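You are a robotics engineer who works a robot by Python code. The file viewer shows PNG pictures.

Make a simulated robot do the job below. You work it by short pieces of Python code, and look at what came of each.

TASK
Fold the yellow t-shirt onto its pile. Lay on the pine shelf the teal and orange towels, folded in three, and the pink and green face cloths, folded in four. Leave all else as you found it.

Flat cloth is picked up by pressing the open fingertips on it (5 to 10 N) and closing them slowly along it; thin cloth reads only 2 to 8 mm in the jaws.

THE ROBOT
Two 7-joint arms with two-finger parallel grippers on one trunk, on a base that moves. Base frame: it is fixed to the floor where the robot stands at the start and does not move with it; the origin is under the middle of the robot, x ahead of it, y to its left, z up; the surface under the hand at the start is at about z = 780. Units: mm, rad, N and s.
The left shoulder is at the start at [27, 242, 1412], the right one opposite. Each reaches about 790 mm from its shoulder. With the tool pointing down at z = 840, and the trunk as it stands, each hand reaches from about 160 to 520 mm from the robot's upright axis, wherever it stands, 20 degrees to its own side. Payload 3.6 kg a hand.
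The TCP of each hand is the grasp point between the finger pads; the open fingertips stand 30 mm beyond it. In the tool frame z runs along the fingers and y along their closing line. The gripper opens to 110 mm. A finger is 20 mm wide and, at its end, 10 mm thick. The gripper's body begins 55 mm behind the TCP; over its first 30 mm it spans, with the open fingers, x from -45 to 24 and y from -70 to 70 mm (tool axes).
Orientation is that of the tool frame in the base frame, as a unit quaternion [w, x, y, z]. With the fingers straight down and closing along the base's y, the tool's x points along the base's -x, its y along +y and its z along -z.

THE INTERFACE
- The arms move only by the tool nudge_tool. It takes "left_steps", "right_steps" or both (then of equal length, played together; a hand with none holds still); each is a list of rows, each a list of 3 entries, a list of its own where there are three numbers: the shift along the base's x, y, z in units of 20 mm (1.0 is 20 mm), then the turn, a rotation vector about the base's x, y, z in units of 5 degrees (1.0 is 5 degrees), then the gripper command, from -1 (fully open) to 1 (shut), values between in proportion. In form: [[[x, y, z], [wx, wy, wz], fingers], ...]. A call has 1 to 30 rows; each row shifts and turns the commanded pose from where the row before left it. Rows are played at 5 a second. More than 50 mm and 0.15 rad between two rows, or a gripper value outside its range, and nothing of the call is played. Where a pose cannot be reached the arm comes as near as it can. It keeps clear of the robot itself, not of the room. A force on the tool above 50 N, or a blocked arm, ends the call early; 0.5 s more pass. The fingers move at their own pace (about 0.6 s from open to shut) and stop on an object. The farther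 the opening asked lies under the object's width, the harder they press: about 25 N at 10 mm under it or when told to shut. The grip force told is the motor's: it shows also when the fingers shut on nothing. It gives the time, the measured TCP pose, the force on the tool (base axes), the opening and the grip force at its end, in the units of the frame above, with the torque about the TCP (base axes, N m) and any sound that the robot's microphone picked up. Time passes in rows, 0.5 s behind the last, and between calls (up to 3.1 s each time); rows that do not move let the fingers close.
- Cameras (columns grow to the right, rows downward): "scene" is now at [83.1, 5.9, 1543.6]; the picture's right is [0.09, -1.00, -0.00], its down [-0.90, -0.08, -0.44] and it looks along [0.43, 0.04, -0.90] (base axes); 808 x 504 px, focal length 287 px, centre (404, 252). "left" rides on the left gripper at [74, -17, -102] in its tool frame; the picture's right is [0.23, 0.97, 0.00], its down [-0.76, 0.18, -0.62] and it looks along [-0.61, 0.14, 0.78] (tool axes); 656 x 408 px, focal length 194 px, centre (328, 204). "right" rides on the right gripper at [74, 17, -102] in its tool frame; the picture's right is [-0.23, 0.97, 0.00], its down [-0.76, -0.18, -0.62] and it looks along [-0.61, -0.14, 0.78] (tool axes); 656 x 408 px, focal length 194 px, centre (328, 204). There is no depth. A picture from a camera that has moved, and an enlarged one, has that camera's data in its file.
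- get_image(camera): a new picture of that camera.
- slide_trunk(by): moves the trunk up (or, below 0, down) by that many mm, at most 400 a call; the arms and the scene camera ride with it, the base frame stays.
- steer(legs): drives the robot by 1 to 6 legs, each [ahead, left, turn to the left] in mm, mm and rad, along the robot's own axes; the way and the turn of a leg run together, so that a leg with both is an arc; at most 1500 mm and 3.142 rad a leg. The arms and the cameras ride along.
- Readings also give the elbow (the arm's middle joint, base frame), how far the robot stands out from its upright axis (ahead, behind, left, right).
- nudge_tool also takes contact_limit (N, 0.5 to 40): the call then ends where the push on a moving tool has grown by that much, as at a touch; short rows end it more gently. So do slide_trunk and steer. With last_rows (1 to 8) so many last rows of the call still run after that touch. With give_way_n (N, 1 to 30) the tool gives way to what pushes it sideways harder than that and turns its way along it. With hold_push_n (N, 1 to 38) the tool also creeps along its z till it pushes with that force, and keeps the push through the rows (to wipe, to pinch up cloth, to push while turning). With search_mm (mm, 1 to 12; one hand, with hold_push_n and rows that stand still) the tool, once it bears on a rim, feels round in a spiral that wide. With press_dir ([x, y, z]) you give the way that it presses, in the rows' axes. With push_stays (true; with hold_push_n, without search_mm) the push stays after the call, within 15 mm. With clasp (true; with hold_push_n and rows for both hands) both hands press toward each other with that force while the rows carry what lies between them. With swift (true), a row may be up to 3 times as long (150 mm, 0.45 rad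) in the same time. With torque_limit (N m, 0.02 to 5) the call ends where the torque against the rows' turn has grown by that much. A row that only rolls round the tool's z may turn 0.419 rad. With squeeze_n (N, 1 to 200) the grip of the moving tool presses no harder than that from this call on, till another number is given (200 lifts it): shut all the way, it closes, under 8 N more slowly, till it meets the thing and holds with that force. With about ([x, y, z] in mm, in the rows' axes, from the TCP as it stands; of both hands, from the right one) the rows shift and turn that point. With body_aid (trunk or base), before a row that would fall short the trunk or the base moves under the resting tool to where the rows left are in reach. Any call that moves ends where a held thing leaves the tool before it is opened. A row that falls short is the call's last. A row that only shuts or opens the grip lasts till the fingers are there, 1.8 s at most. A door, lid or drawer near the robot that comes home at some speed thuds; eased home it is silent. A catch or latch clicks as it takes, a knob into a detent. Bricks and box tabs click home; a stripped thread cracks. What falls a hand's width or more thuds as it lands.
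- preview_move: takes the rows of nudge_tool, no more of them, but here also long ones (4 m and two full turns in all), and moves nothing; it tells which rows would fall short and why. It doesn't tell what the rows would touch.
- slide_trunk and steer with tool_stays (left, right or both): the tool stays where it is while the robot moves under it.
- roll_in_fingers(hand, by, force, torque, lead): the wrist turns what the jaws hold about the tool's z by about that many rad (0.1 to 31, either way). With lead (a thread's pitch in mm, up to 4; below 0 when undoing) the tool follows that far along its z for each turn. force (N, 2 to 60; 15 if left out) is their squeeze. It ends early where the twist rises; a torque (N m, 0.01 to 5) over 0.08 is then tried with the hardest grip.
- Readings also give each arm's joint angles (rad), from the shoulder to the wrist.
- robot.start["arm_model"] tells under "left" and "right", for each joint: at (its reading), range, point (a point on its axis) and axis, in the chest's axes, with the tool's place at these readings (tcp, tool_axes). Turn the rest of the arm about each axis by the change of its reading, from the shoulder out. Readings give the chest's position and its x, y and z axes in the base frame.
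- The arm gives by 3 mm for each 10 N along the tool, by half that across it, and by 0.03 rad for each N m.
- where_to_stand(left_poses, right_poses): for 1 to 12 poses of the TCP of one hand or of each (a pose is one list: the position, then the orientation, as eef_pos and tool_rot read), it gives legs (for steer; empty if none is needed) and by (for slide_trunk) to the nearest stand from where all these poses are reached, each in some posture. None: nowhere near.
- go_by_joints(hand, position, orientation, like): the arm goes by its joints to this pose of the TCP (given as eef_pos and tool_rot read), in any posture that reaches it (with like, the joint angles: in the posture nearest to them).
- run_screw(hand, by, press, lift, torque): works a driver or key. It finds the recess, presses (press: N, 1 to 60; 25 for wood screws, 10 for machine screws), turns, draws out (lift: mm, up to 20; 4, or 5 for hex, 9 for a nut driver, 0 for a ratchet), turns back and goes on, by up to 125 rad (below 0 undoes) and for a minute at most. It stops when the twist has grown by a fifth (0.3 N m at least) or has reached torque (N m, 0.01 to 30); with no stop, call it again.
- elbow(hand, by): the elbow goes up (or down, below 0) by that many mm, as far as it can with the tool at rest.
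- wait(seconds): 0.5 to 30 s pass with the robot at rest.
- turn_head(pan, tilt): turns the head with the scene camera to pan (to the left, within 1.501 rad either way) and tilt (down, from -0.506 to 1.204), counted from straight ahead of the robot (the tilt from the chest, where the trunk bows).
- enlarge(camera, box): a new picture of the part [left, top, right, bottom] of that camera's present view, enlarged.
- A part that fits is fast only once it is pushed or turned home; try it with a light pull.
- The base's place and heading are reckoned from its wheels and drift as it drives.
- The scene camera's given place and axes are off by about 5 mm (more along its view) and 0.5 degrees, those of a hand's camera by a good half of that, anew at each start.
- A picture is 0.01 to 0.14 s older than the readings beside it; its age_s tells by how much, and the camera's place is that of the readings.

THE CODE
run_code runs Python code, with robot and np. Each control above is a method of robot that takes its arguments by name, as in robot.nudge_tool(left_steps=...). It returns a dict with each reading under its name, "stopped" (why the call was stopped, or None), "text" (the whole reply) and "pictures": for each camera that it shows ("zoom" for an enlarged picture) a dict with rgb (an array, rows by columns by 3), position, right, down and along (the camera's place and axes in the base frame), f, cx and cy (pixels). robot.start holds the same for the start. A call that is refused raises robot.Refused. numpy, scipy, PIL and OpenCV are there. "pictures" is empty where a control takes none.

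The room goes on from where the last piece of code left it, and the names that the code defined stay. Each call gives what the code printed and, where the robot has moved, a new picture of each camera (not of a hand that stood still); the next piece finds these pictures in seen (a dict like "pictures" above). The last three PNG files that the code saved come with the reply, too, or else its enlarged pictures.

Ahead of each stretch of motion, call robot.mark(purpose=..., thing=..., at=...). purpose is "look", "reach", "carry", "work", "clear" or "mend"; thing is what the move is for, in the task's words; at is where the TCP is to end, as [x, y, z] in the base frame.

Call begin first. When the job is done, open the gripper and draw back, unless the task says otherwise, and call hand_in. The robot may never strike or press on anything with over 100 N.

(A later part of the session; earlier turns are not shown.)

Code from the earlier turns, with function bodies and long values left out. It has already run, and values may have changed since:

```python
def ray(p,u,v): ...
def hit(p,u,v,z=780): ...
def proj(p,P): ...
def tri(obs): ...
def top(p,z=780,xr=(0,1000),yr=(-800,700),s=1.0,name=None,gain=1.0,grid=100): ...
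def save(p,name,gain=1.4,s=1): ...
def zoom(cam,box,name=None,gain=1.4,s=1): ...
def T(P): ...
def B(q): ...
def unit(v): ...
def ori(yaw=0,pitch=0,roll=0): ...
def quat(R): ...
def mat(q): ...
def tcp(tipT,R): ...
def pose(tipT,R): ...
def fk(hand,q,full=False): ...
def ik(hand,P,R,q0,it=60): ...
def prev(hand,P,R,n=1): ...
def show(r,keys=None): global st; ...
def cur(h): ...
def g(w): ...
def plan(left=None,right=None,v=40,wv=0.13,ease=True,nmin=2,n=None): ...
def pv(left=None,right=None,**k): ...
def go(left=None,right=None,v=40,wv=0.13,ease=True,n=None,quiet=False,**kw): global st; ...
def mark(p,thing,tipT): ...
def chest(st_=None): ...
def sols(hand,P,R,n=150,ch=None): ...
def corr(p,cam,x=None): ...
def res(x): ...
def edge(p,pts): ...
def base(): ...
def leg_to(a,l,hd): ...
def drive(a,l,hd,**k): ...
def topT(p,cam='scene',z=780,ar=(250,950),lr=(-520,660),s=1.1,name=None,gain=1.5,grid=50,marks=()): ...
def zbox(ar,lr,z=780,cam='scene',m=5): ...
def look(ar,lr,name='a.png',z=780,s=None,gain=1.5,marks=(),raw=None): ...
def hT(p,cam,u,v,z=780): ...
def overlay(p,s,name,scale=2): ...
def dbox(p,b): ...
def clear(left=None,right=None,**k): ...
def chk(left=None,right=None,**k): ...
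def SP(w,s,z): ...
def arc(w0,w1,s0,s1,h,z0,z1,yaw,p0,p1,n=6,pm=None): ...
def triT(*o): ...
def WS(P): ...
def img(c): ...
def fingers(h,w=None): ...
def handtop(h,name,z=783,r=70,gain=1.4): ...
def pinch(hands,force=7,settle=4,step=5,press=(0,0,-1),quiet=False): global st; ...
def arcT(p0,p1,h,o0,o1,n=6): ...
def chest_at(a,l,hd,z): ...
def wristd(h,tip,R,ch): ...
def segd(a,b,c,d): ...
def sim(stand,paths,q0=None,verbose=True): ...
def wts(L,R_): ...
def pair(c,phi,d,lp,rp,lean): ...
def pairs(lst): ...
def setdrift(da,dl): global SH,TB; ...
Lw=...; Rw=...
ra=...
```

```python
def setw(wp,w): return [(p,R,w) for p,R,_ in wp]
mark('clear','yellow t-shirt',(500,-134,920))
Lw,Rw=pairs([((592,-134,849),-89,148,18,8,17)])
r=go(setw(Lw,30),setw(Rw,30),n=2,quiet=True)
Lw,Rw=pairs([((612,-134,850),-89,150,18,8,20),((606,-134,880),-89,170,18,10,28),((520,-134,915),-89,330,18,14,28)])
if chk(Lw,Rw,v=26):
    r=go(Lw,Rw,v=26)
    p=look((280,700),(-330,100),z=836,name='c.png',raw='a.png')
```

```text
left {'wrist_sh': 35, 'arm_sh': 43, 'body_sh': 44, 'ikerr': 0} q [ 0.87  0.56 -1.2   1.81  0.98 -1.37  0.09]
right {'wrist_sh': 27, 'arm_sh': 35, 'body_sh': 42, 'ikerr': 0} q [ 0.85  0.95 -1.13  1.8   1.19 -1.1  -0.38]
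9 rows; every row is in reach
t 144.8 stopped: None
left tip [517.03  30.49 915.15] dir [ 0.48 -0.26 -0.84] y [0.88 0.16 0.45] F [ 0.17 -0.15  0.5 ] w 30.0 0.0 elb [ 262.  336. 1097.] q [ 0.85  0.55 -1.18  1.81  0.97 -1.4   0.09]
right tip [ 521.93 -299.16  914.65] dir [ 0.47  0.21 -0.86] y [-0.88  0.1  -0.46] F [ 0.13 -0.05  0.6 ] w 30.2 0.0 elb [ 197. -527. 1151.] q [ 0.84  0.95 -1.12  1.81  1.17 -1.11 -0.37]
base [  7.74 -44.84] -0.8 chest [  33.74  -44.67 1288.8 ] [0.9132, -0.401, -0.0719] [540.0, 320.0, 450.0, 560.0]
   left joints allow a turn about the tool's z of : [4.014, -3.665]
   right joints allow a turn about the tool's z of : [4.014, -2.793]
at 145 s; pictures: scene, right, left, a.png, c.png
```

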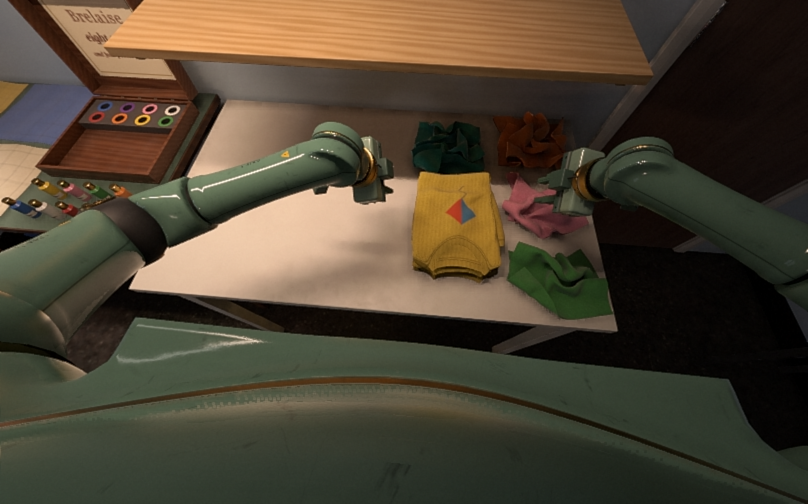

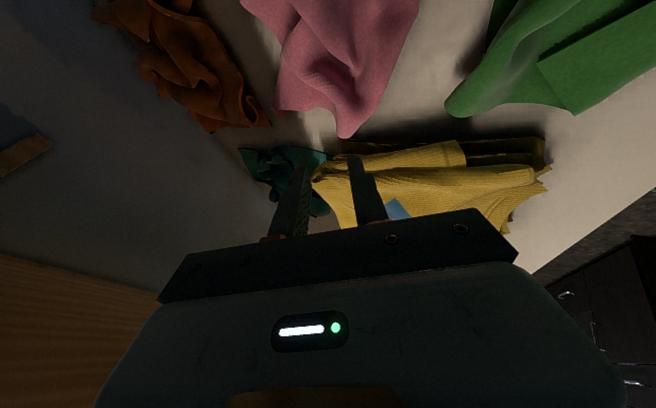

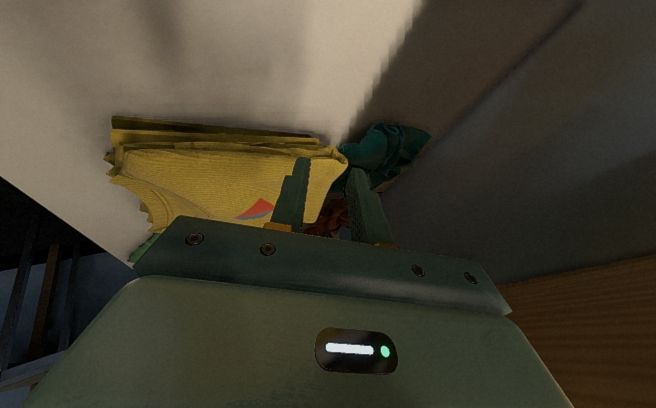

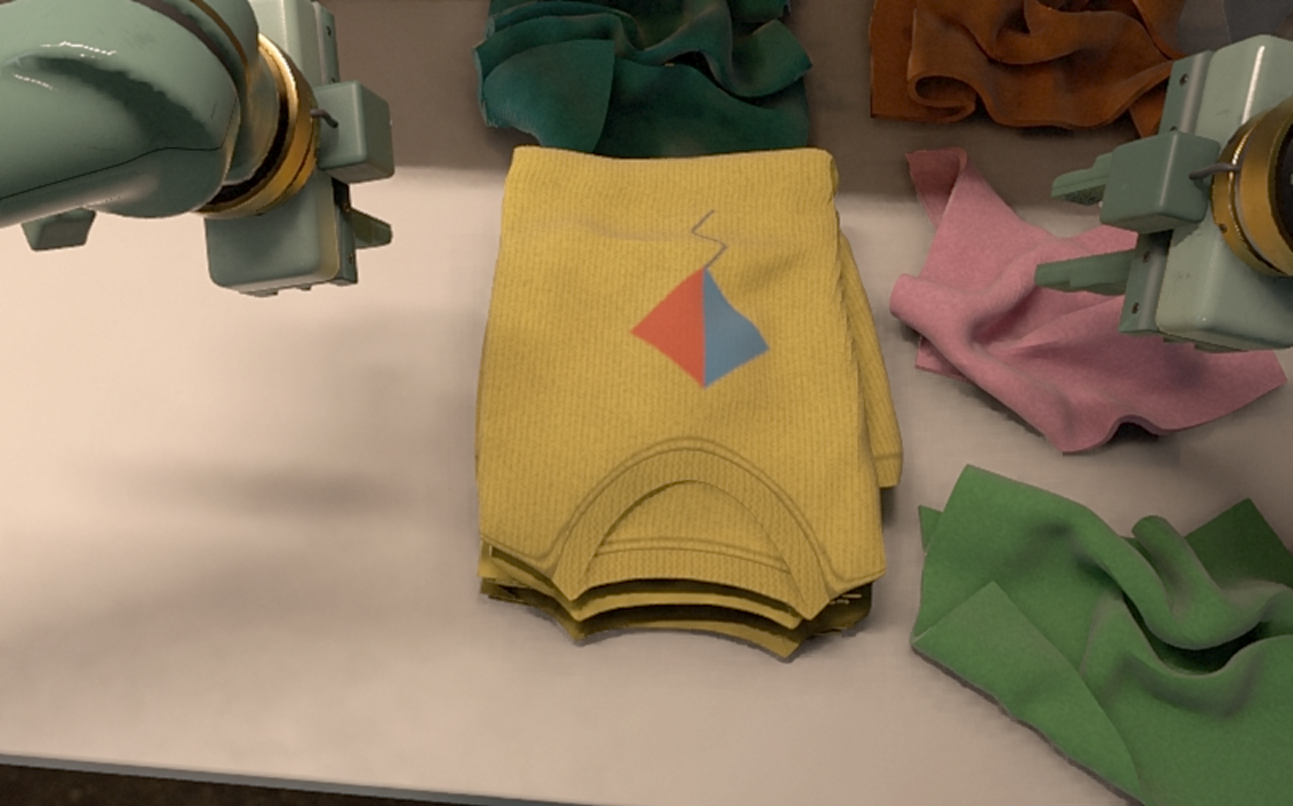

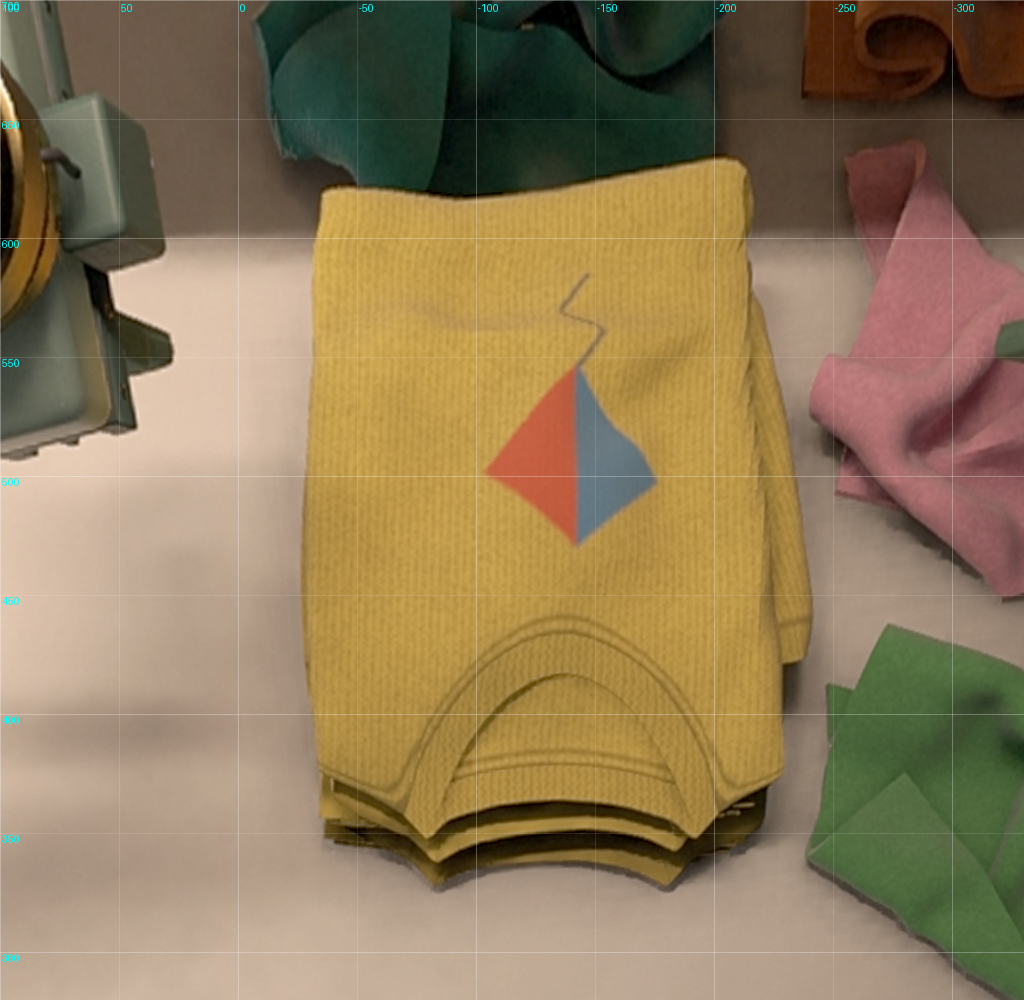

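```python
tA=zoom('scene',[400,105,500,185],'a.png',2.3,1.6)
oA=zoom('scene',[485,100,580,180],'b.png',2.3,1.6)
tL=zoom('left',[330,105,450,205],'c.png',2.6,2)
```

```text
at 145 s; pictures: a.png, b.png, c.png
```

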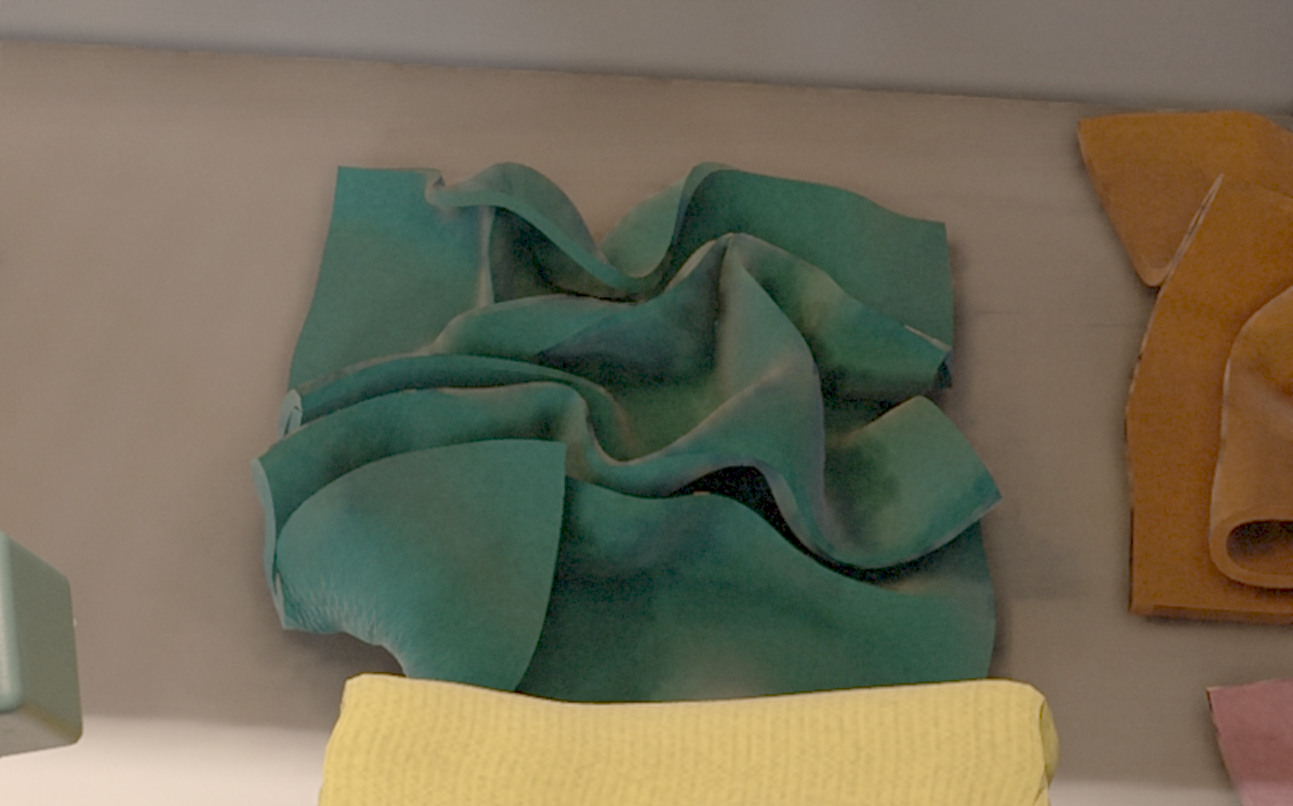

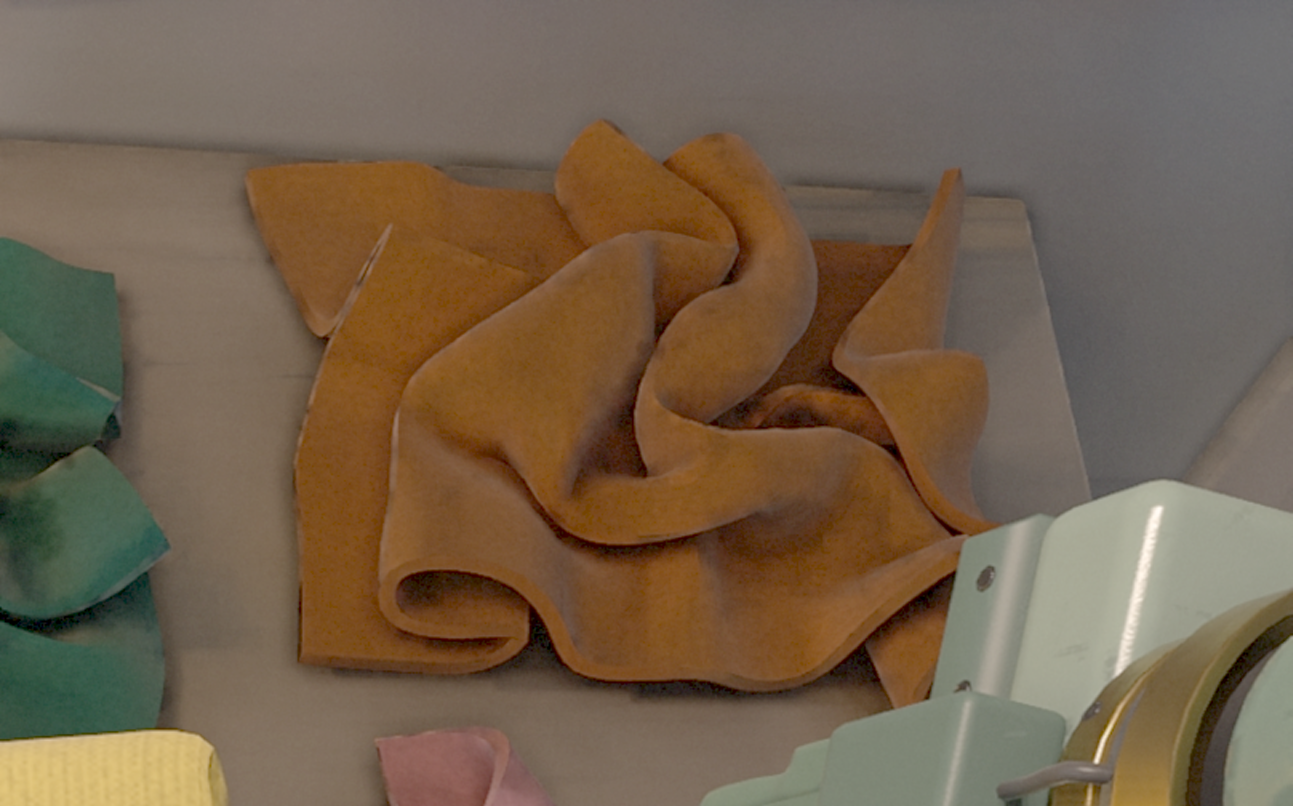

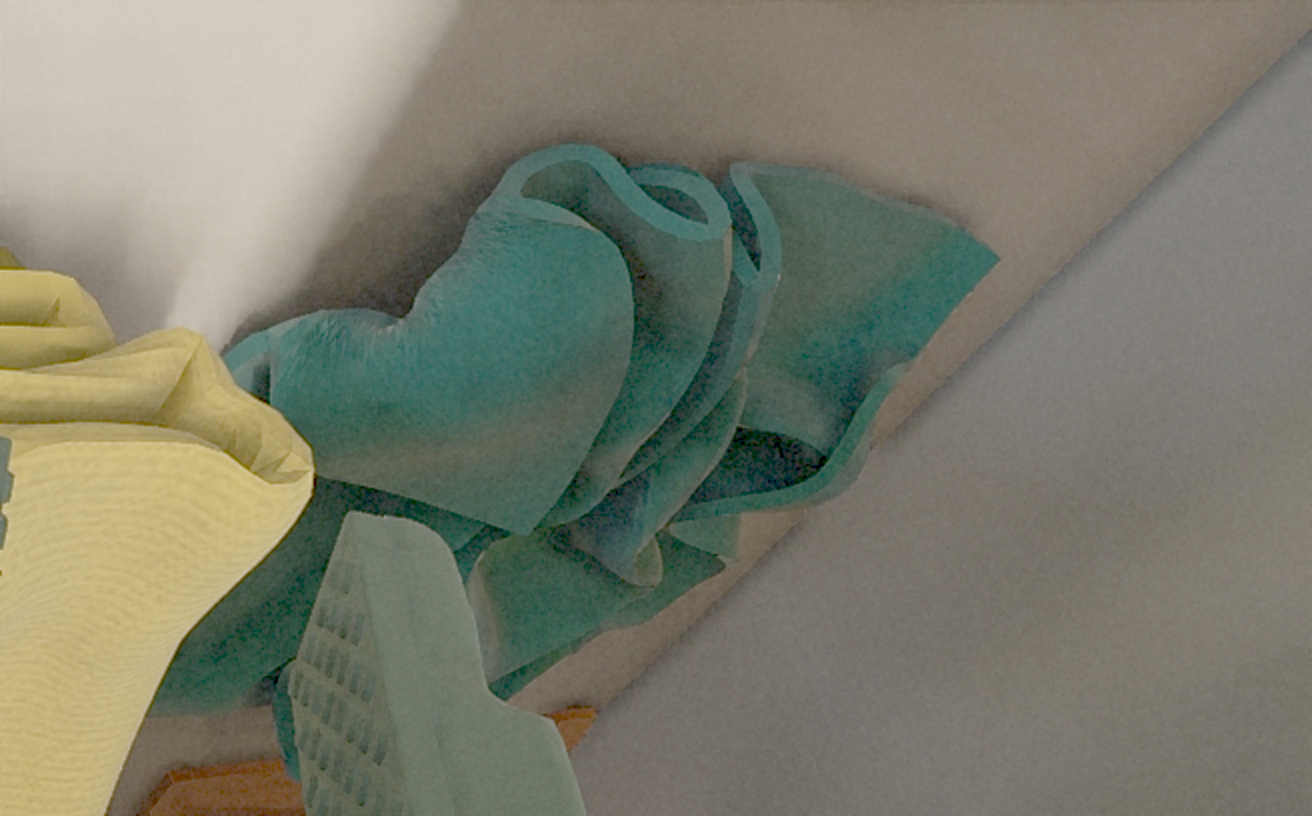

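```python
k=1/1.6
print(triT(('scene',tA,338*k,167*k),('left',tL,998/2,258/2)),hT(tA,'scene',338*k,167*k,784),hT(tA,'scene',945*k,223*k,784),triT(('scene',tA,565*k,442*k),('left',tL,528/2,535/2)))
p=look((560,940),(-520,60),z=784,gain=2.2,name='a.png')
for stand in((110,-125,0,1150),(120,-125,0,1130),(130,-125,0,1160)):
  for lean in(38,):
    print(stand,lean)
    sim(stand,{'left':[((848,-32,785),ori(-35,lean))],'right':[((838,-200,785),ori(35,lean))]})
    sim(stand,{'right':[((838,-200,785),ori(215,-lean))]},q0={'right':[0.9,0.4,-1,1,1,-1.2,-2]})
```

```text
(array([853.56, -20.17, 793.85]), array([0.2, 0.2])) [864.98 -20.   784.  ] [ 856.74 -206.28  784.  ] (array([721.61, -90.09, 820.25]), array([0.7, 0.7]))
(110, -125, 0, 1150) 38
left err 0 q min [ 1.11  0.1  -0.62  0.79  1.04 -1.11 -0.02] max [ 1.11  0.1  -0.62  0.79  1.04 -1.11 -0.02] wd [577] elbz 979.0
right err 0 q min [ 1.08  0.09 -0.63  0.86  1.   -1.14  0.06] max [ 1.08  0.09 -0.63  0.86  1.   -1.14  0.06] wd [570] elbz 970.0
arm gap [204]
right err 0 q min [ 1.21  0.2  -1.05  0.86  1.24 -0.97 -2.98] max [ 1.21  0.2  -1.05  0.86  1.24 -0.97 -2.98] wd [570] elbz 999.0
(120, -125, 0, 1130) 38
left err 0 q min [ 1.06  0.15 -0.6   1.    1.03 -1.25  0.11] max [ 1.06  0.15 -0.6   1.    1.03 -1.25  0.11] wd [554] elbz 943.0
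right err 0 q min [ 1.04  0.13 -0.61  1.06  0.99 -1.27  0.18] max [ 1.04  0.13 -0.61  1.06  0.99 -1.27  0.18] wd [548] elbz 936.0
arm gap [204]
right err 0 q min [ 1.21  0.28 -1.05  1.06  1.21 -1.06 -2.83] max [ 1.21  0.28 -1.05  1.06  1.21 -1.06 -2.83] wd [548] elbz 975.0
(130, -125, 0, 1160) 38
left err 0 q min [ 1.03  0.14 -0.63  0.91  1.02 -1.14  0.04] max [ 1.03  0.14 -0.63  0.91  1.02 -1.14  0.04] wd [565] elbz 971.0
right err 0 q min [ 1.    0.12 -0.65  0.97  0.98 -1.16  0.11] max [ 1.    0.12 -0.65  0.97  0.98 -1.16  0.11] wd [558] elbz 964.0
arm gap [204]
right err 0 q min [ 1.16  0.25 -1.08  0.97  1.2  -0.97 -2.9 ] max [ 1.16  0.25 -1.08  0.97  1.2  -0.97 -2.9 ] wd [558] elbz 998.0
at 145 s; pictures: a.png
```

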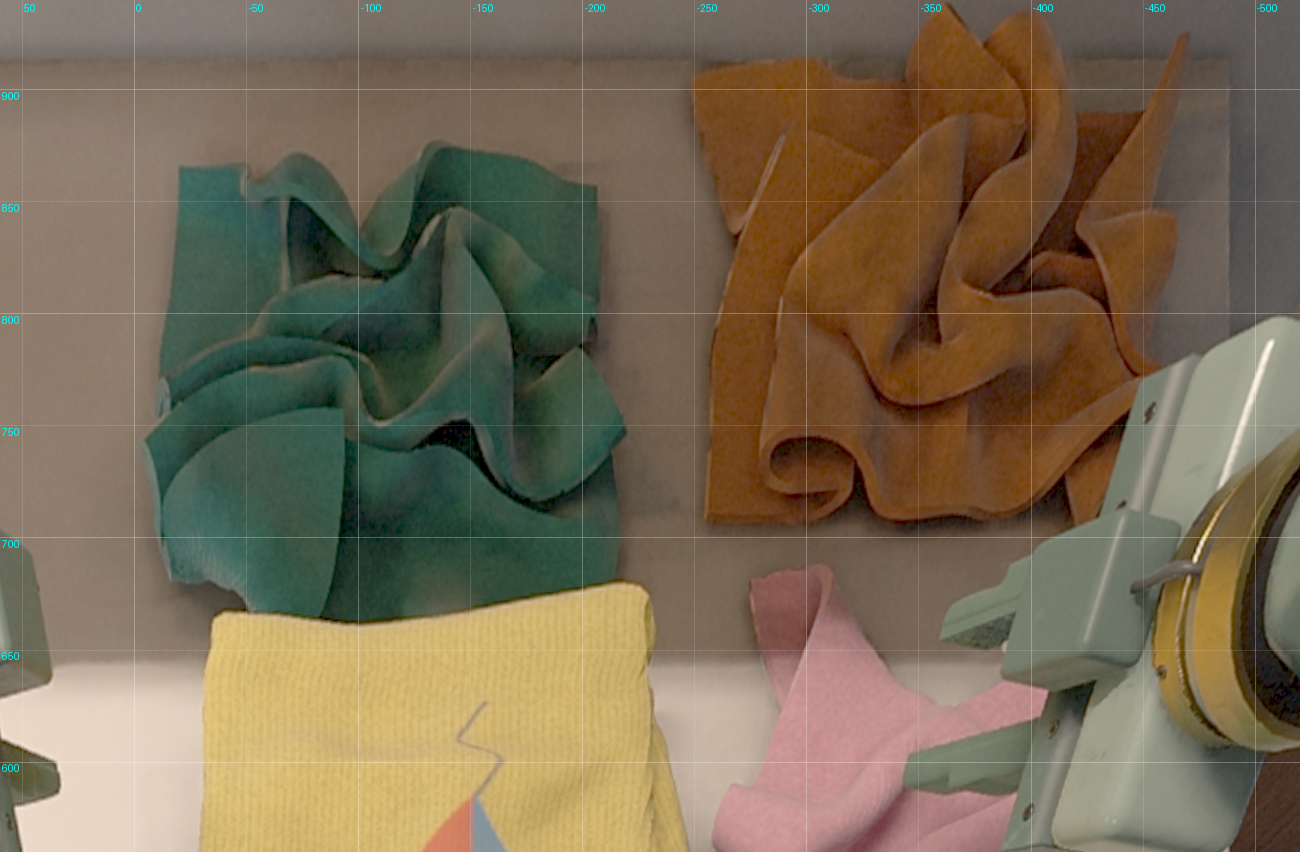

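```python
mark('reach','teal towel',(846,-40,785))
Lw=[((500,70,895),ori(-35,42),36)];Rw=[((500,-215,895),ori(35,42),36)]
if chk(Lw,Rw):
    r=go(Lw,Rw,quiet=True)
    r=robot.slide_trunk(by=-145,tool_stays='both');show(r)
    b,h=base()
    for z in (720,780,840):
        out=[]
        for x in (200,170,140,110):
            t=prev('left',B(np.array([b[0]+x,b[1],z])),ori(0,0,-70),14)
            out.append((x,'ok' if ('fall short' not in t or 'another posture' in t) else ('BODY' if 'body;' in t else 'no')))
        print(z,out)
```

```text
left {'ikerr': 0} q [ 0.52  0.67 -0.91  1.89  0.81 -1.1   0.67]
right {'ikerr': 0} q [ 0.55  0.81 -0.93  1.88  0.9  -0.96  0.56]
9 rows; every row is in reach
t 149.9 stopped: None
left tip [500.74  71.04 895.41] dir [ 0.55 -0.39 -0.74] y [ 0.57  0.82 -0.  ] F [ 0.49 -0.12  0.5 ] w 36.0 0.0 elb [254. 397. 960.] q [ 0.81  0.77 -0.8   2.31  1.17 -1.6   1.02]
right tip [ 500.91 -215.2   895.8 ] dir [ 0.55  0.39 -0.74] y [-0.58  0.82  0.  ] F [ 0.04 -0.09  0.5 ] w 36.1 0.2 elb [ 220. -534.  999.] q [ 0.83  0.97 -0.81  2.29  1.23 -1.37  0.87]
base [  7.74 -44.84] -0.8 chest [  75.16  -45.01 1145.8 ] [0.8994, -0.395, -0.1873] [520.0, 320.0, 520.0, 560.0]
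720 [(200, 'ok'), (170, 'ok'), (140, 'ok'), (110, 'BODY')]
780 [(200, 'ok'), (170, 'ok'), (140, 'BODY'), (110, 'no')]
840 [(200, 'BODY'), (170, 'no'), (140, 'no'), (110, 'no')]
at 150 s; pictures: scene, right, left
```

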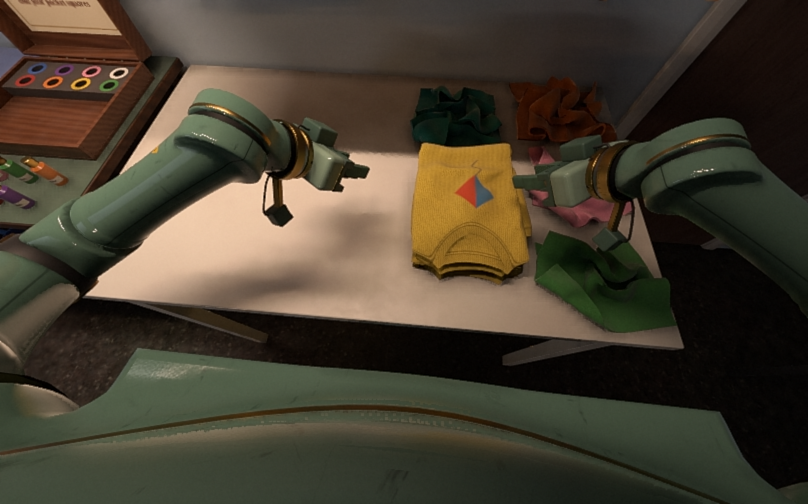

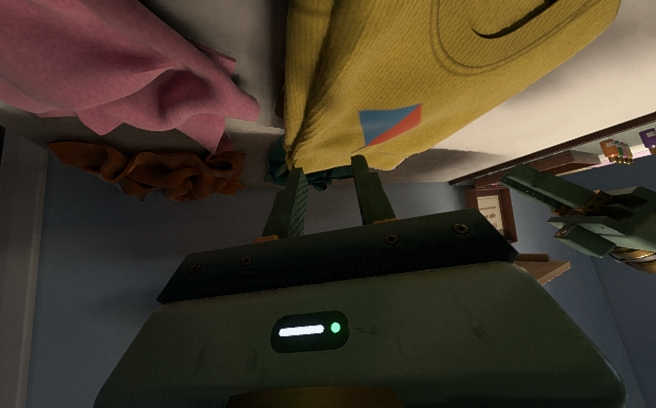

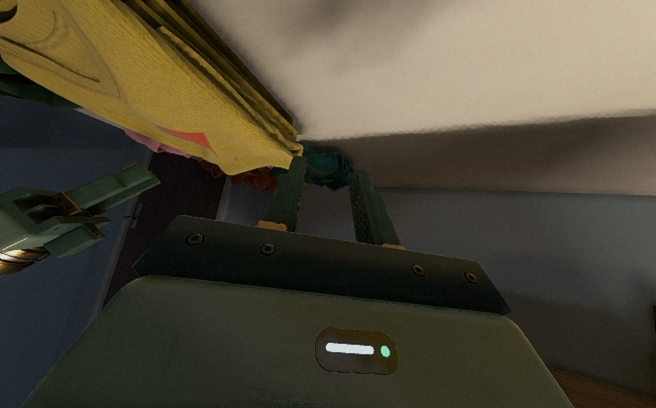

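```python
r=drive(120,-122,0)
p=look((560,940),(-520,60),z=784,gain=2.2,name='a.png')
```

```text
t 152.0 stopped: None
left tip [612.6    0.46 895.31] dir [ 0.55 -0.38 -0.74] y [ 0.57  0.83 -0.  ] F [ 0.66 -0.26  0.7 ] w 36.0 0.1 elb [362. 323. 959.] q [ 0.81  0.77 -0.8   2.31  1.17 -1.6   1.01]
right tip [ 616.48 -285.51  895.85] dir [ 0.54  0.39 -0.74] y [-0.59  0.81  0.  ] F [0.09 0.04 0.8 ] w 36.1 0.0 elb [ 339. -608.  999.] q [ 0.83  0.97 -0.81  2.29  1.23 -1.37  0.87]
base [ 120.14 -119.24] 0.0 chest [ 188.64 -120.14 1145.7 ] [0.9041, -0.3844, -0.1867] [520.0, 320.0, 520.0, 560.0]
at 152 s; pictures: scene, right, left, a.png
```

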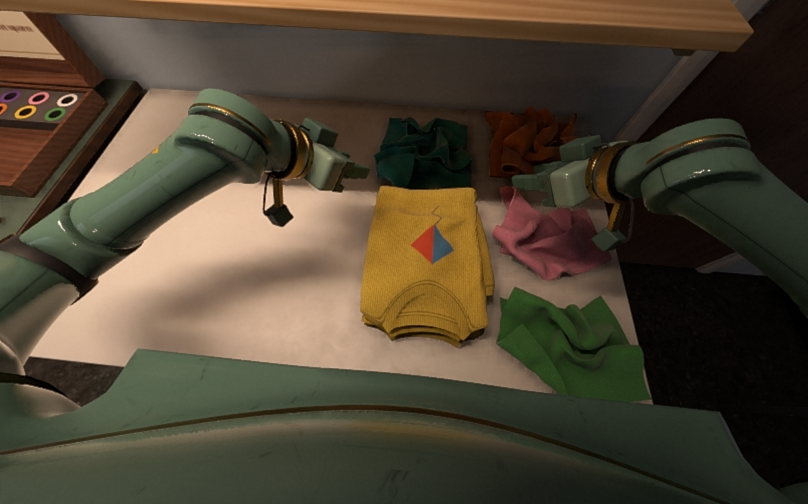

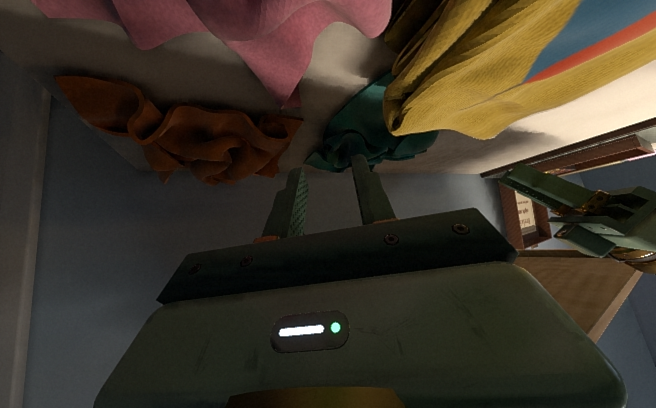

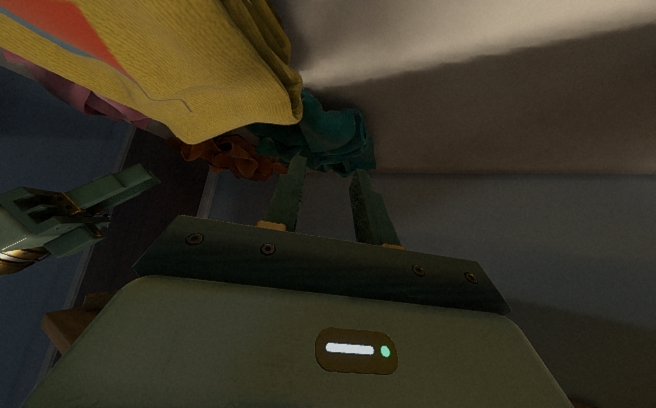

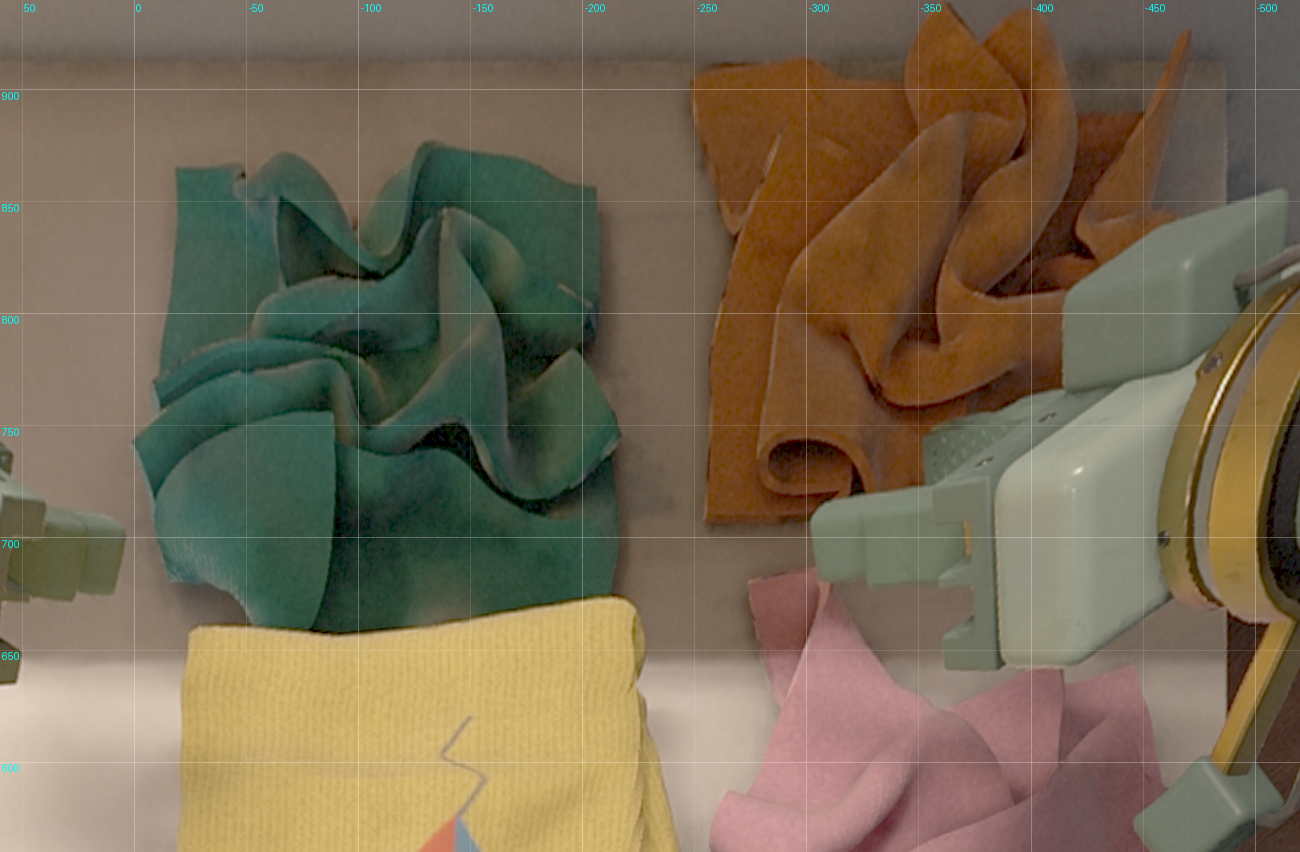

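```python
setdrift(-4,-3)
Lw=[((690,10,850),ori(-35,42),36),((800,-15,838),ori(-35,38),36),((848,-40,812),ori(-35,32),36)]
Rw=[((685,-255,862),ori(35,43),36),((800,-215,850),ori(35,40),36),((846,-186,812),ori(35,32),36)]
if chk(Lw,Rw,v=32):
    r=go(Lw,Rw,v=32)
    handtop('left','a.png',786,gain=2.4);handtop('right','b.png',784,gain=2.4)
```

```text
left {'wrist_sh': 28, 'arm_sh': 36, 'ikerr': 0} q [ 1.24  0.15 -0.87  0.85  1.21 -1.26  0.21]
right {'wrist_sh': 20, 'arm_sh': 28, 'ikerr': 0} q [ 1.27  0.14 -0.95  0.84  1.24 -1.22  0.25]
11 rows; every row is in reach
t 154.7 stopped: None
left tip [848.35 -40.13 811.05] dir [ 0.43 -0.31 -0.85] y [ 0.57  0.82 -0.  ] F [ 0.3 -0.2  0.7] w 36.0 0.1 elb [ 488.  145. 1004.] q [ 1.24  0.15 -0.87  0.85  1.22 -1.26  0.21]
right tip [ 846.84 -185.96  810.95] dir [ 0.44  0.3  -0.85] y [-0.57  0.82 -0.  ] F [ 0.13 -0.05  0.7 ] w 36.1 0.1 elb [ 491. -381. 1009.] q [ 1.26  0.14 -0.95  0.84  1.24 -1.23  0.26]
base [ 120.1  -119.14] 0.0 chest [ 189.32 -120.72 1145.8 ] [0.904, -0.3843, -0.1875] [750.0, 320.0, 340.0, 340.0]
   left joints allow a turn about the tool's z of : [3.142, -2.967]
   right joints allow a turn about the tool's z of : [2.793, -3.316]
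at 155 s; pictures: scene, right, left, a.png, b.png
```

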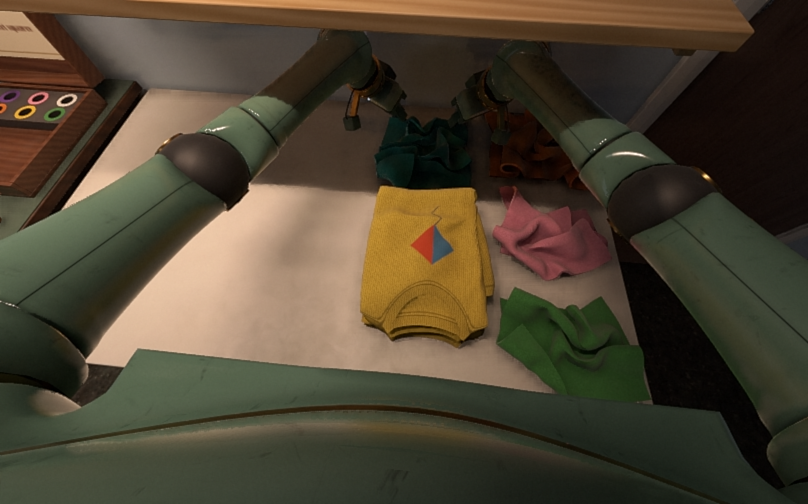

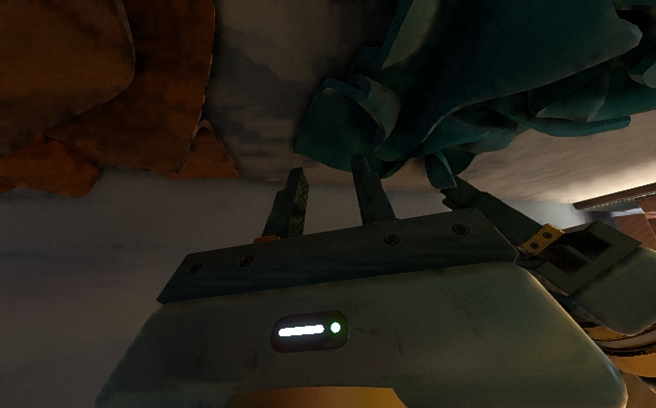

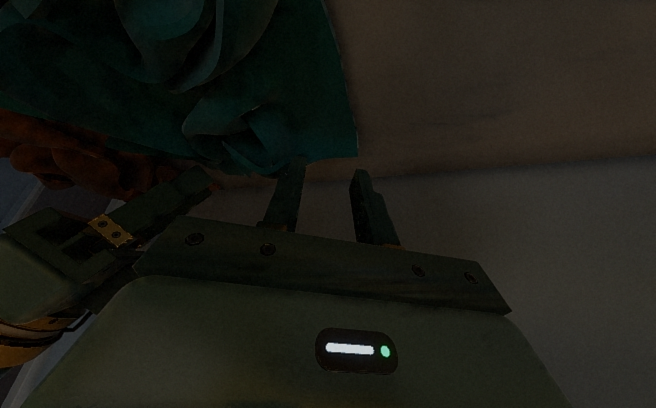

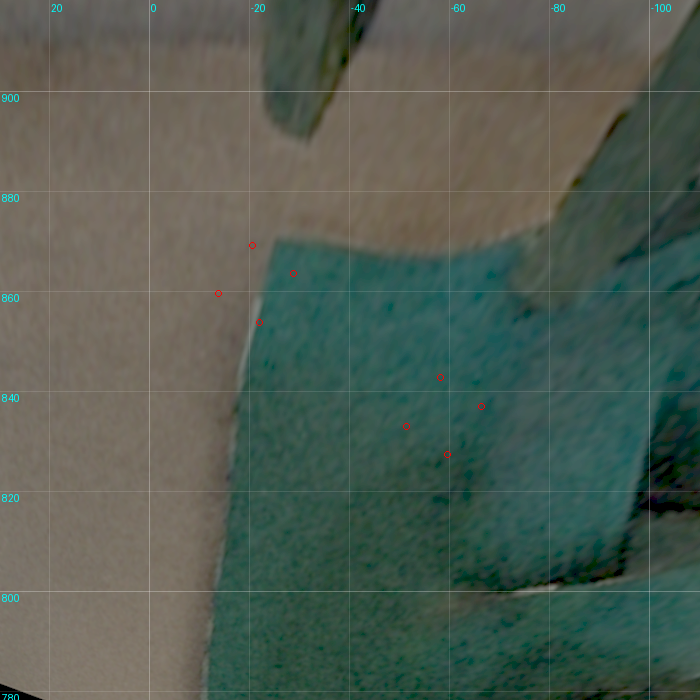

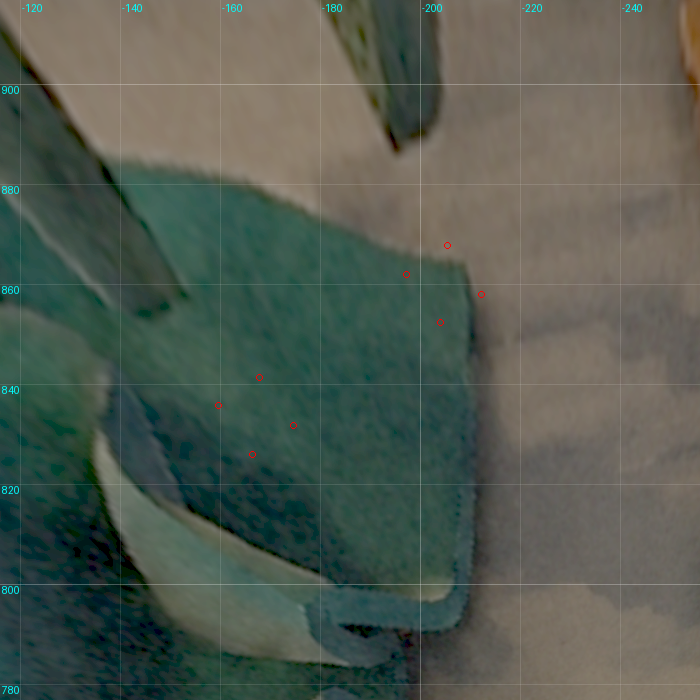

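```python
r=go([((853,-44,793),None,36)],[((851,-187,795),None,36)],v=15,quiet=True)
r=pinch(['left','right'],step=6,settle=5)
zoom('left',[230,70,430,200],'a.png',2.6,1.4);zoom('right',[230,70,430,200],'b.png',2.6,1.4);
```

```text
t 163.7 stopped: None
left tip [852.83 -44.98 785.  ] dir [ 0.44 -0.31 -0.84] y [ 0.58  0.82 -0.  ] F [-0.57 -0.46  8.1 ] w 6.4 6.9 elb [ 488.  128. 1002.] q [ 1.23  0.09 -0.87  0.71  1.19 -1.15  0.1 ]
right tip [ 850.01 -187.05  789.96] dir [ 0.43  0.3  -0.85] y [-0.57  0.82  0.  ] F [-0.83 -0.35  6.3 ] w 4.8 4.9 elb [ 491. -368. 1008.] q [ 1.26  0.09 -0.95  0.72  1.23 -1.15  0.16]
base [ 120.1  -119.14] 0.0 chest [ 187.77 -120.4  1146.  ] [0.9042, -0.3844, -0.186] [750.0, 320.0, 330.0, 320.0]
   left_mean force : [-0.04, -0.52, 6.04]
   right_mean force : [-0.75, 0.04, 6.35]
   left joints allow a turn about the tool's z of : [3.142, -2.967]
   right joints allow a turn about the tool's z of : [2.967, -3.142]
at 164 s; pictures: scene, right, left, a.png, b.png
```

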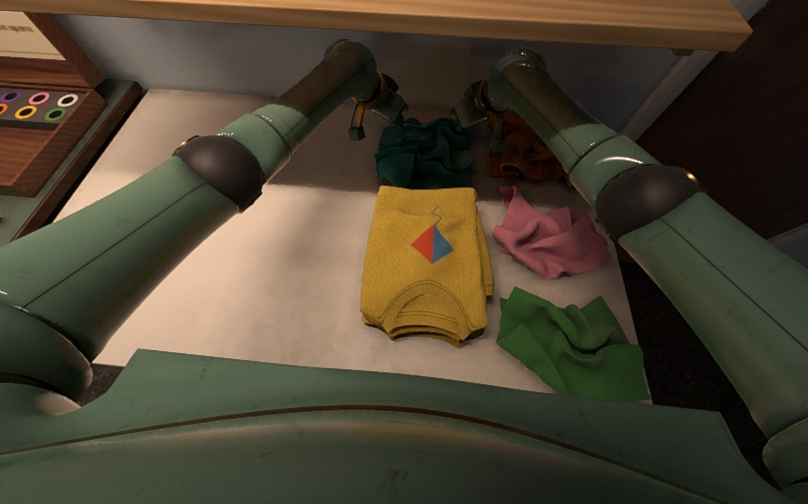

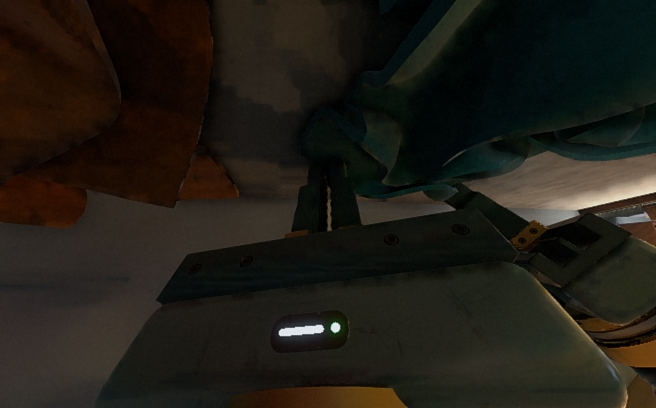

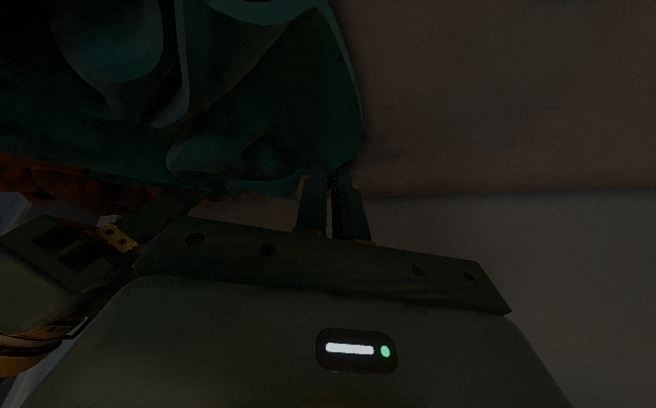

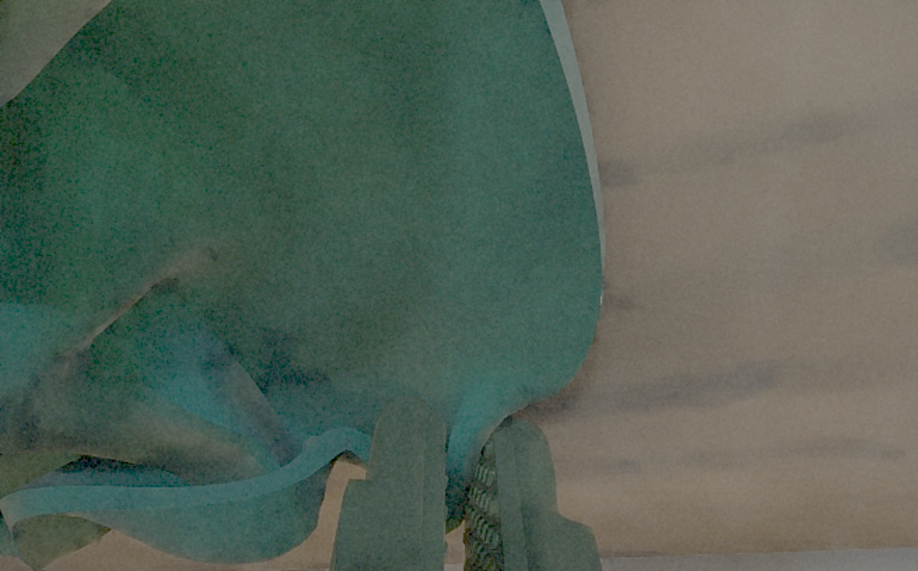

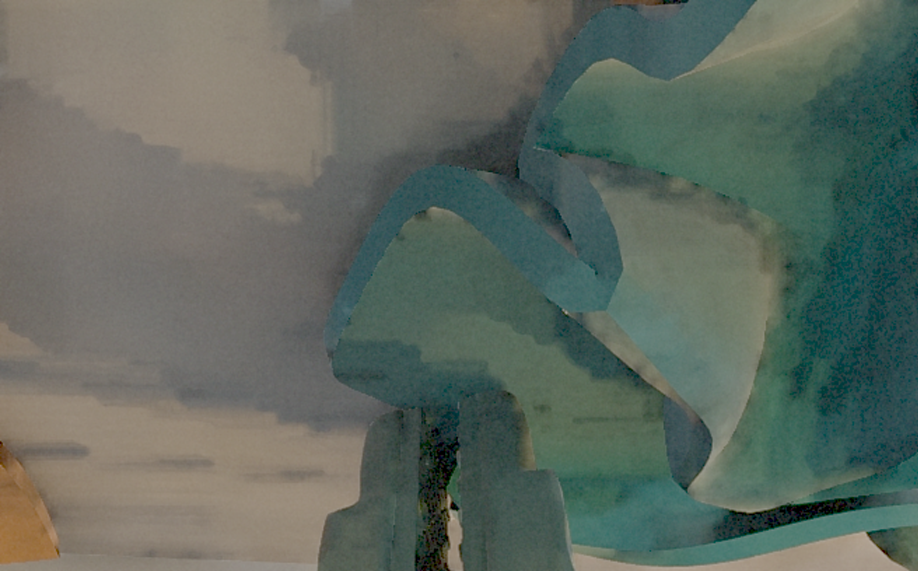

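```python
mark('carry','teal towel',(600,450,900))
Lw=[((846,-20,815),ori(-35,34),None),((835,70,835),ori(-35,38),None)];Rw=[((846,-180,820),ori(35,34),None),((835,-125,838),ori(32,38),None)]
if chk(Lw,Rw,v=30):
    r=go(Lw,Rw,v=30)
    if min(r['left_gripper_width'],r['right_gripper_width'])>2:
        r=drive(105,200,0)
        p=look((300,940),(-300,660),z=784,gain=1.8,name='a.png')
```

```text
left {'wrist_sh': 32, 'arm_sh': 40, 'ikerr': 0} q [ 1.11  0.46 -0.76  1.16  1.34 -1.26  0.11]
right {'wrist_sh': 29, 'arm_sh': 37, 'ikerr': 0} q [ 1.24  0.09 -0.99  1.    1.07 -1.19  0.5 ]
6 rows; every row is in reach
t 165.4 stopped: None
left tip [834.79  71.57 830.94] dir [ 0.5  -0.35 -0.8 ] y [ 0.57  0.82 -0.  ] F [ 0.47 -0.34  0.5 ] w 4.2 25.2 elb [451. 240. 983.] q [ 1.1   0.45 -0.75  1.16  1.33 -1.27  0.12]
right tip [ 835.91 -125.43  834.  ] dir [ 0.52  0.33 -0.79] y [-0.54  0.84 -0.  ] F [ 0.22 -0.01  0.7 ] w 4.2 3.2 elb [ 486. -367.  998.] q [ 1.23  0.09 -0.97  1.    1.07 -1.2   0.49]
base [ 120.14 -119.24] 0.0 chest [ 189.37 -120.59 1145.6 ] [0.904, -0.3843, -0.1875] [730.0, 320.0, 440.0, 320.0]
   left joints allow a turn about the tool's z of : [3.142, -2.967]
   right joints allow a turn about the tool's z of : [2.967, -3.665]
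t 168.4 stopped: None
left tip [822.02 390.47 830.77] dir [ 0.5  -0.35 -0.79] y [ 0.57  0.82 -0.  ] F [ 0.6 -0.4  0.4] w 4.2 25.0 elb [438. 559. 984.] q [ 1.11  0.45 -0.75  1.15  1.33 -1.27  0.12]
right tip [821.12 193.53 833.9 ] dir [ 0.52  0.33 -0.79] y [-0.53  0.85 -0.  ] F [0.32 0.03 0.3 ] w 4.2 3.2 elb [471. -48. 998.] q [ 1.23  0.09 -0.97  1.    1.07 -1.2   0.49]
base [104.99 199.26] -0.4 chest [ 175.43  200.7  1145.7 ] [0.9028, -0.3871, -0.1876] [730.0, 320.0, 440.0, 320.0]
at 169 s; pictures: scene, right, left, a.png
```

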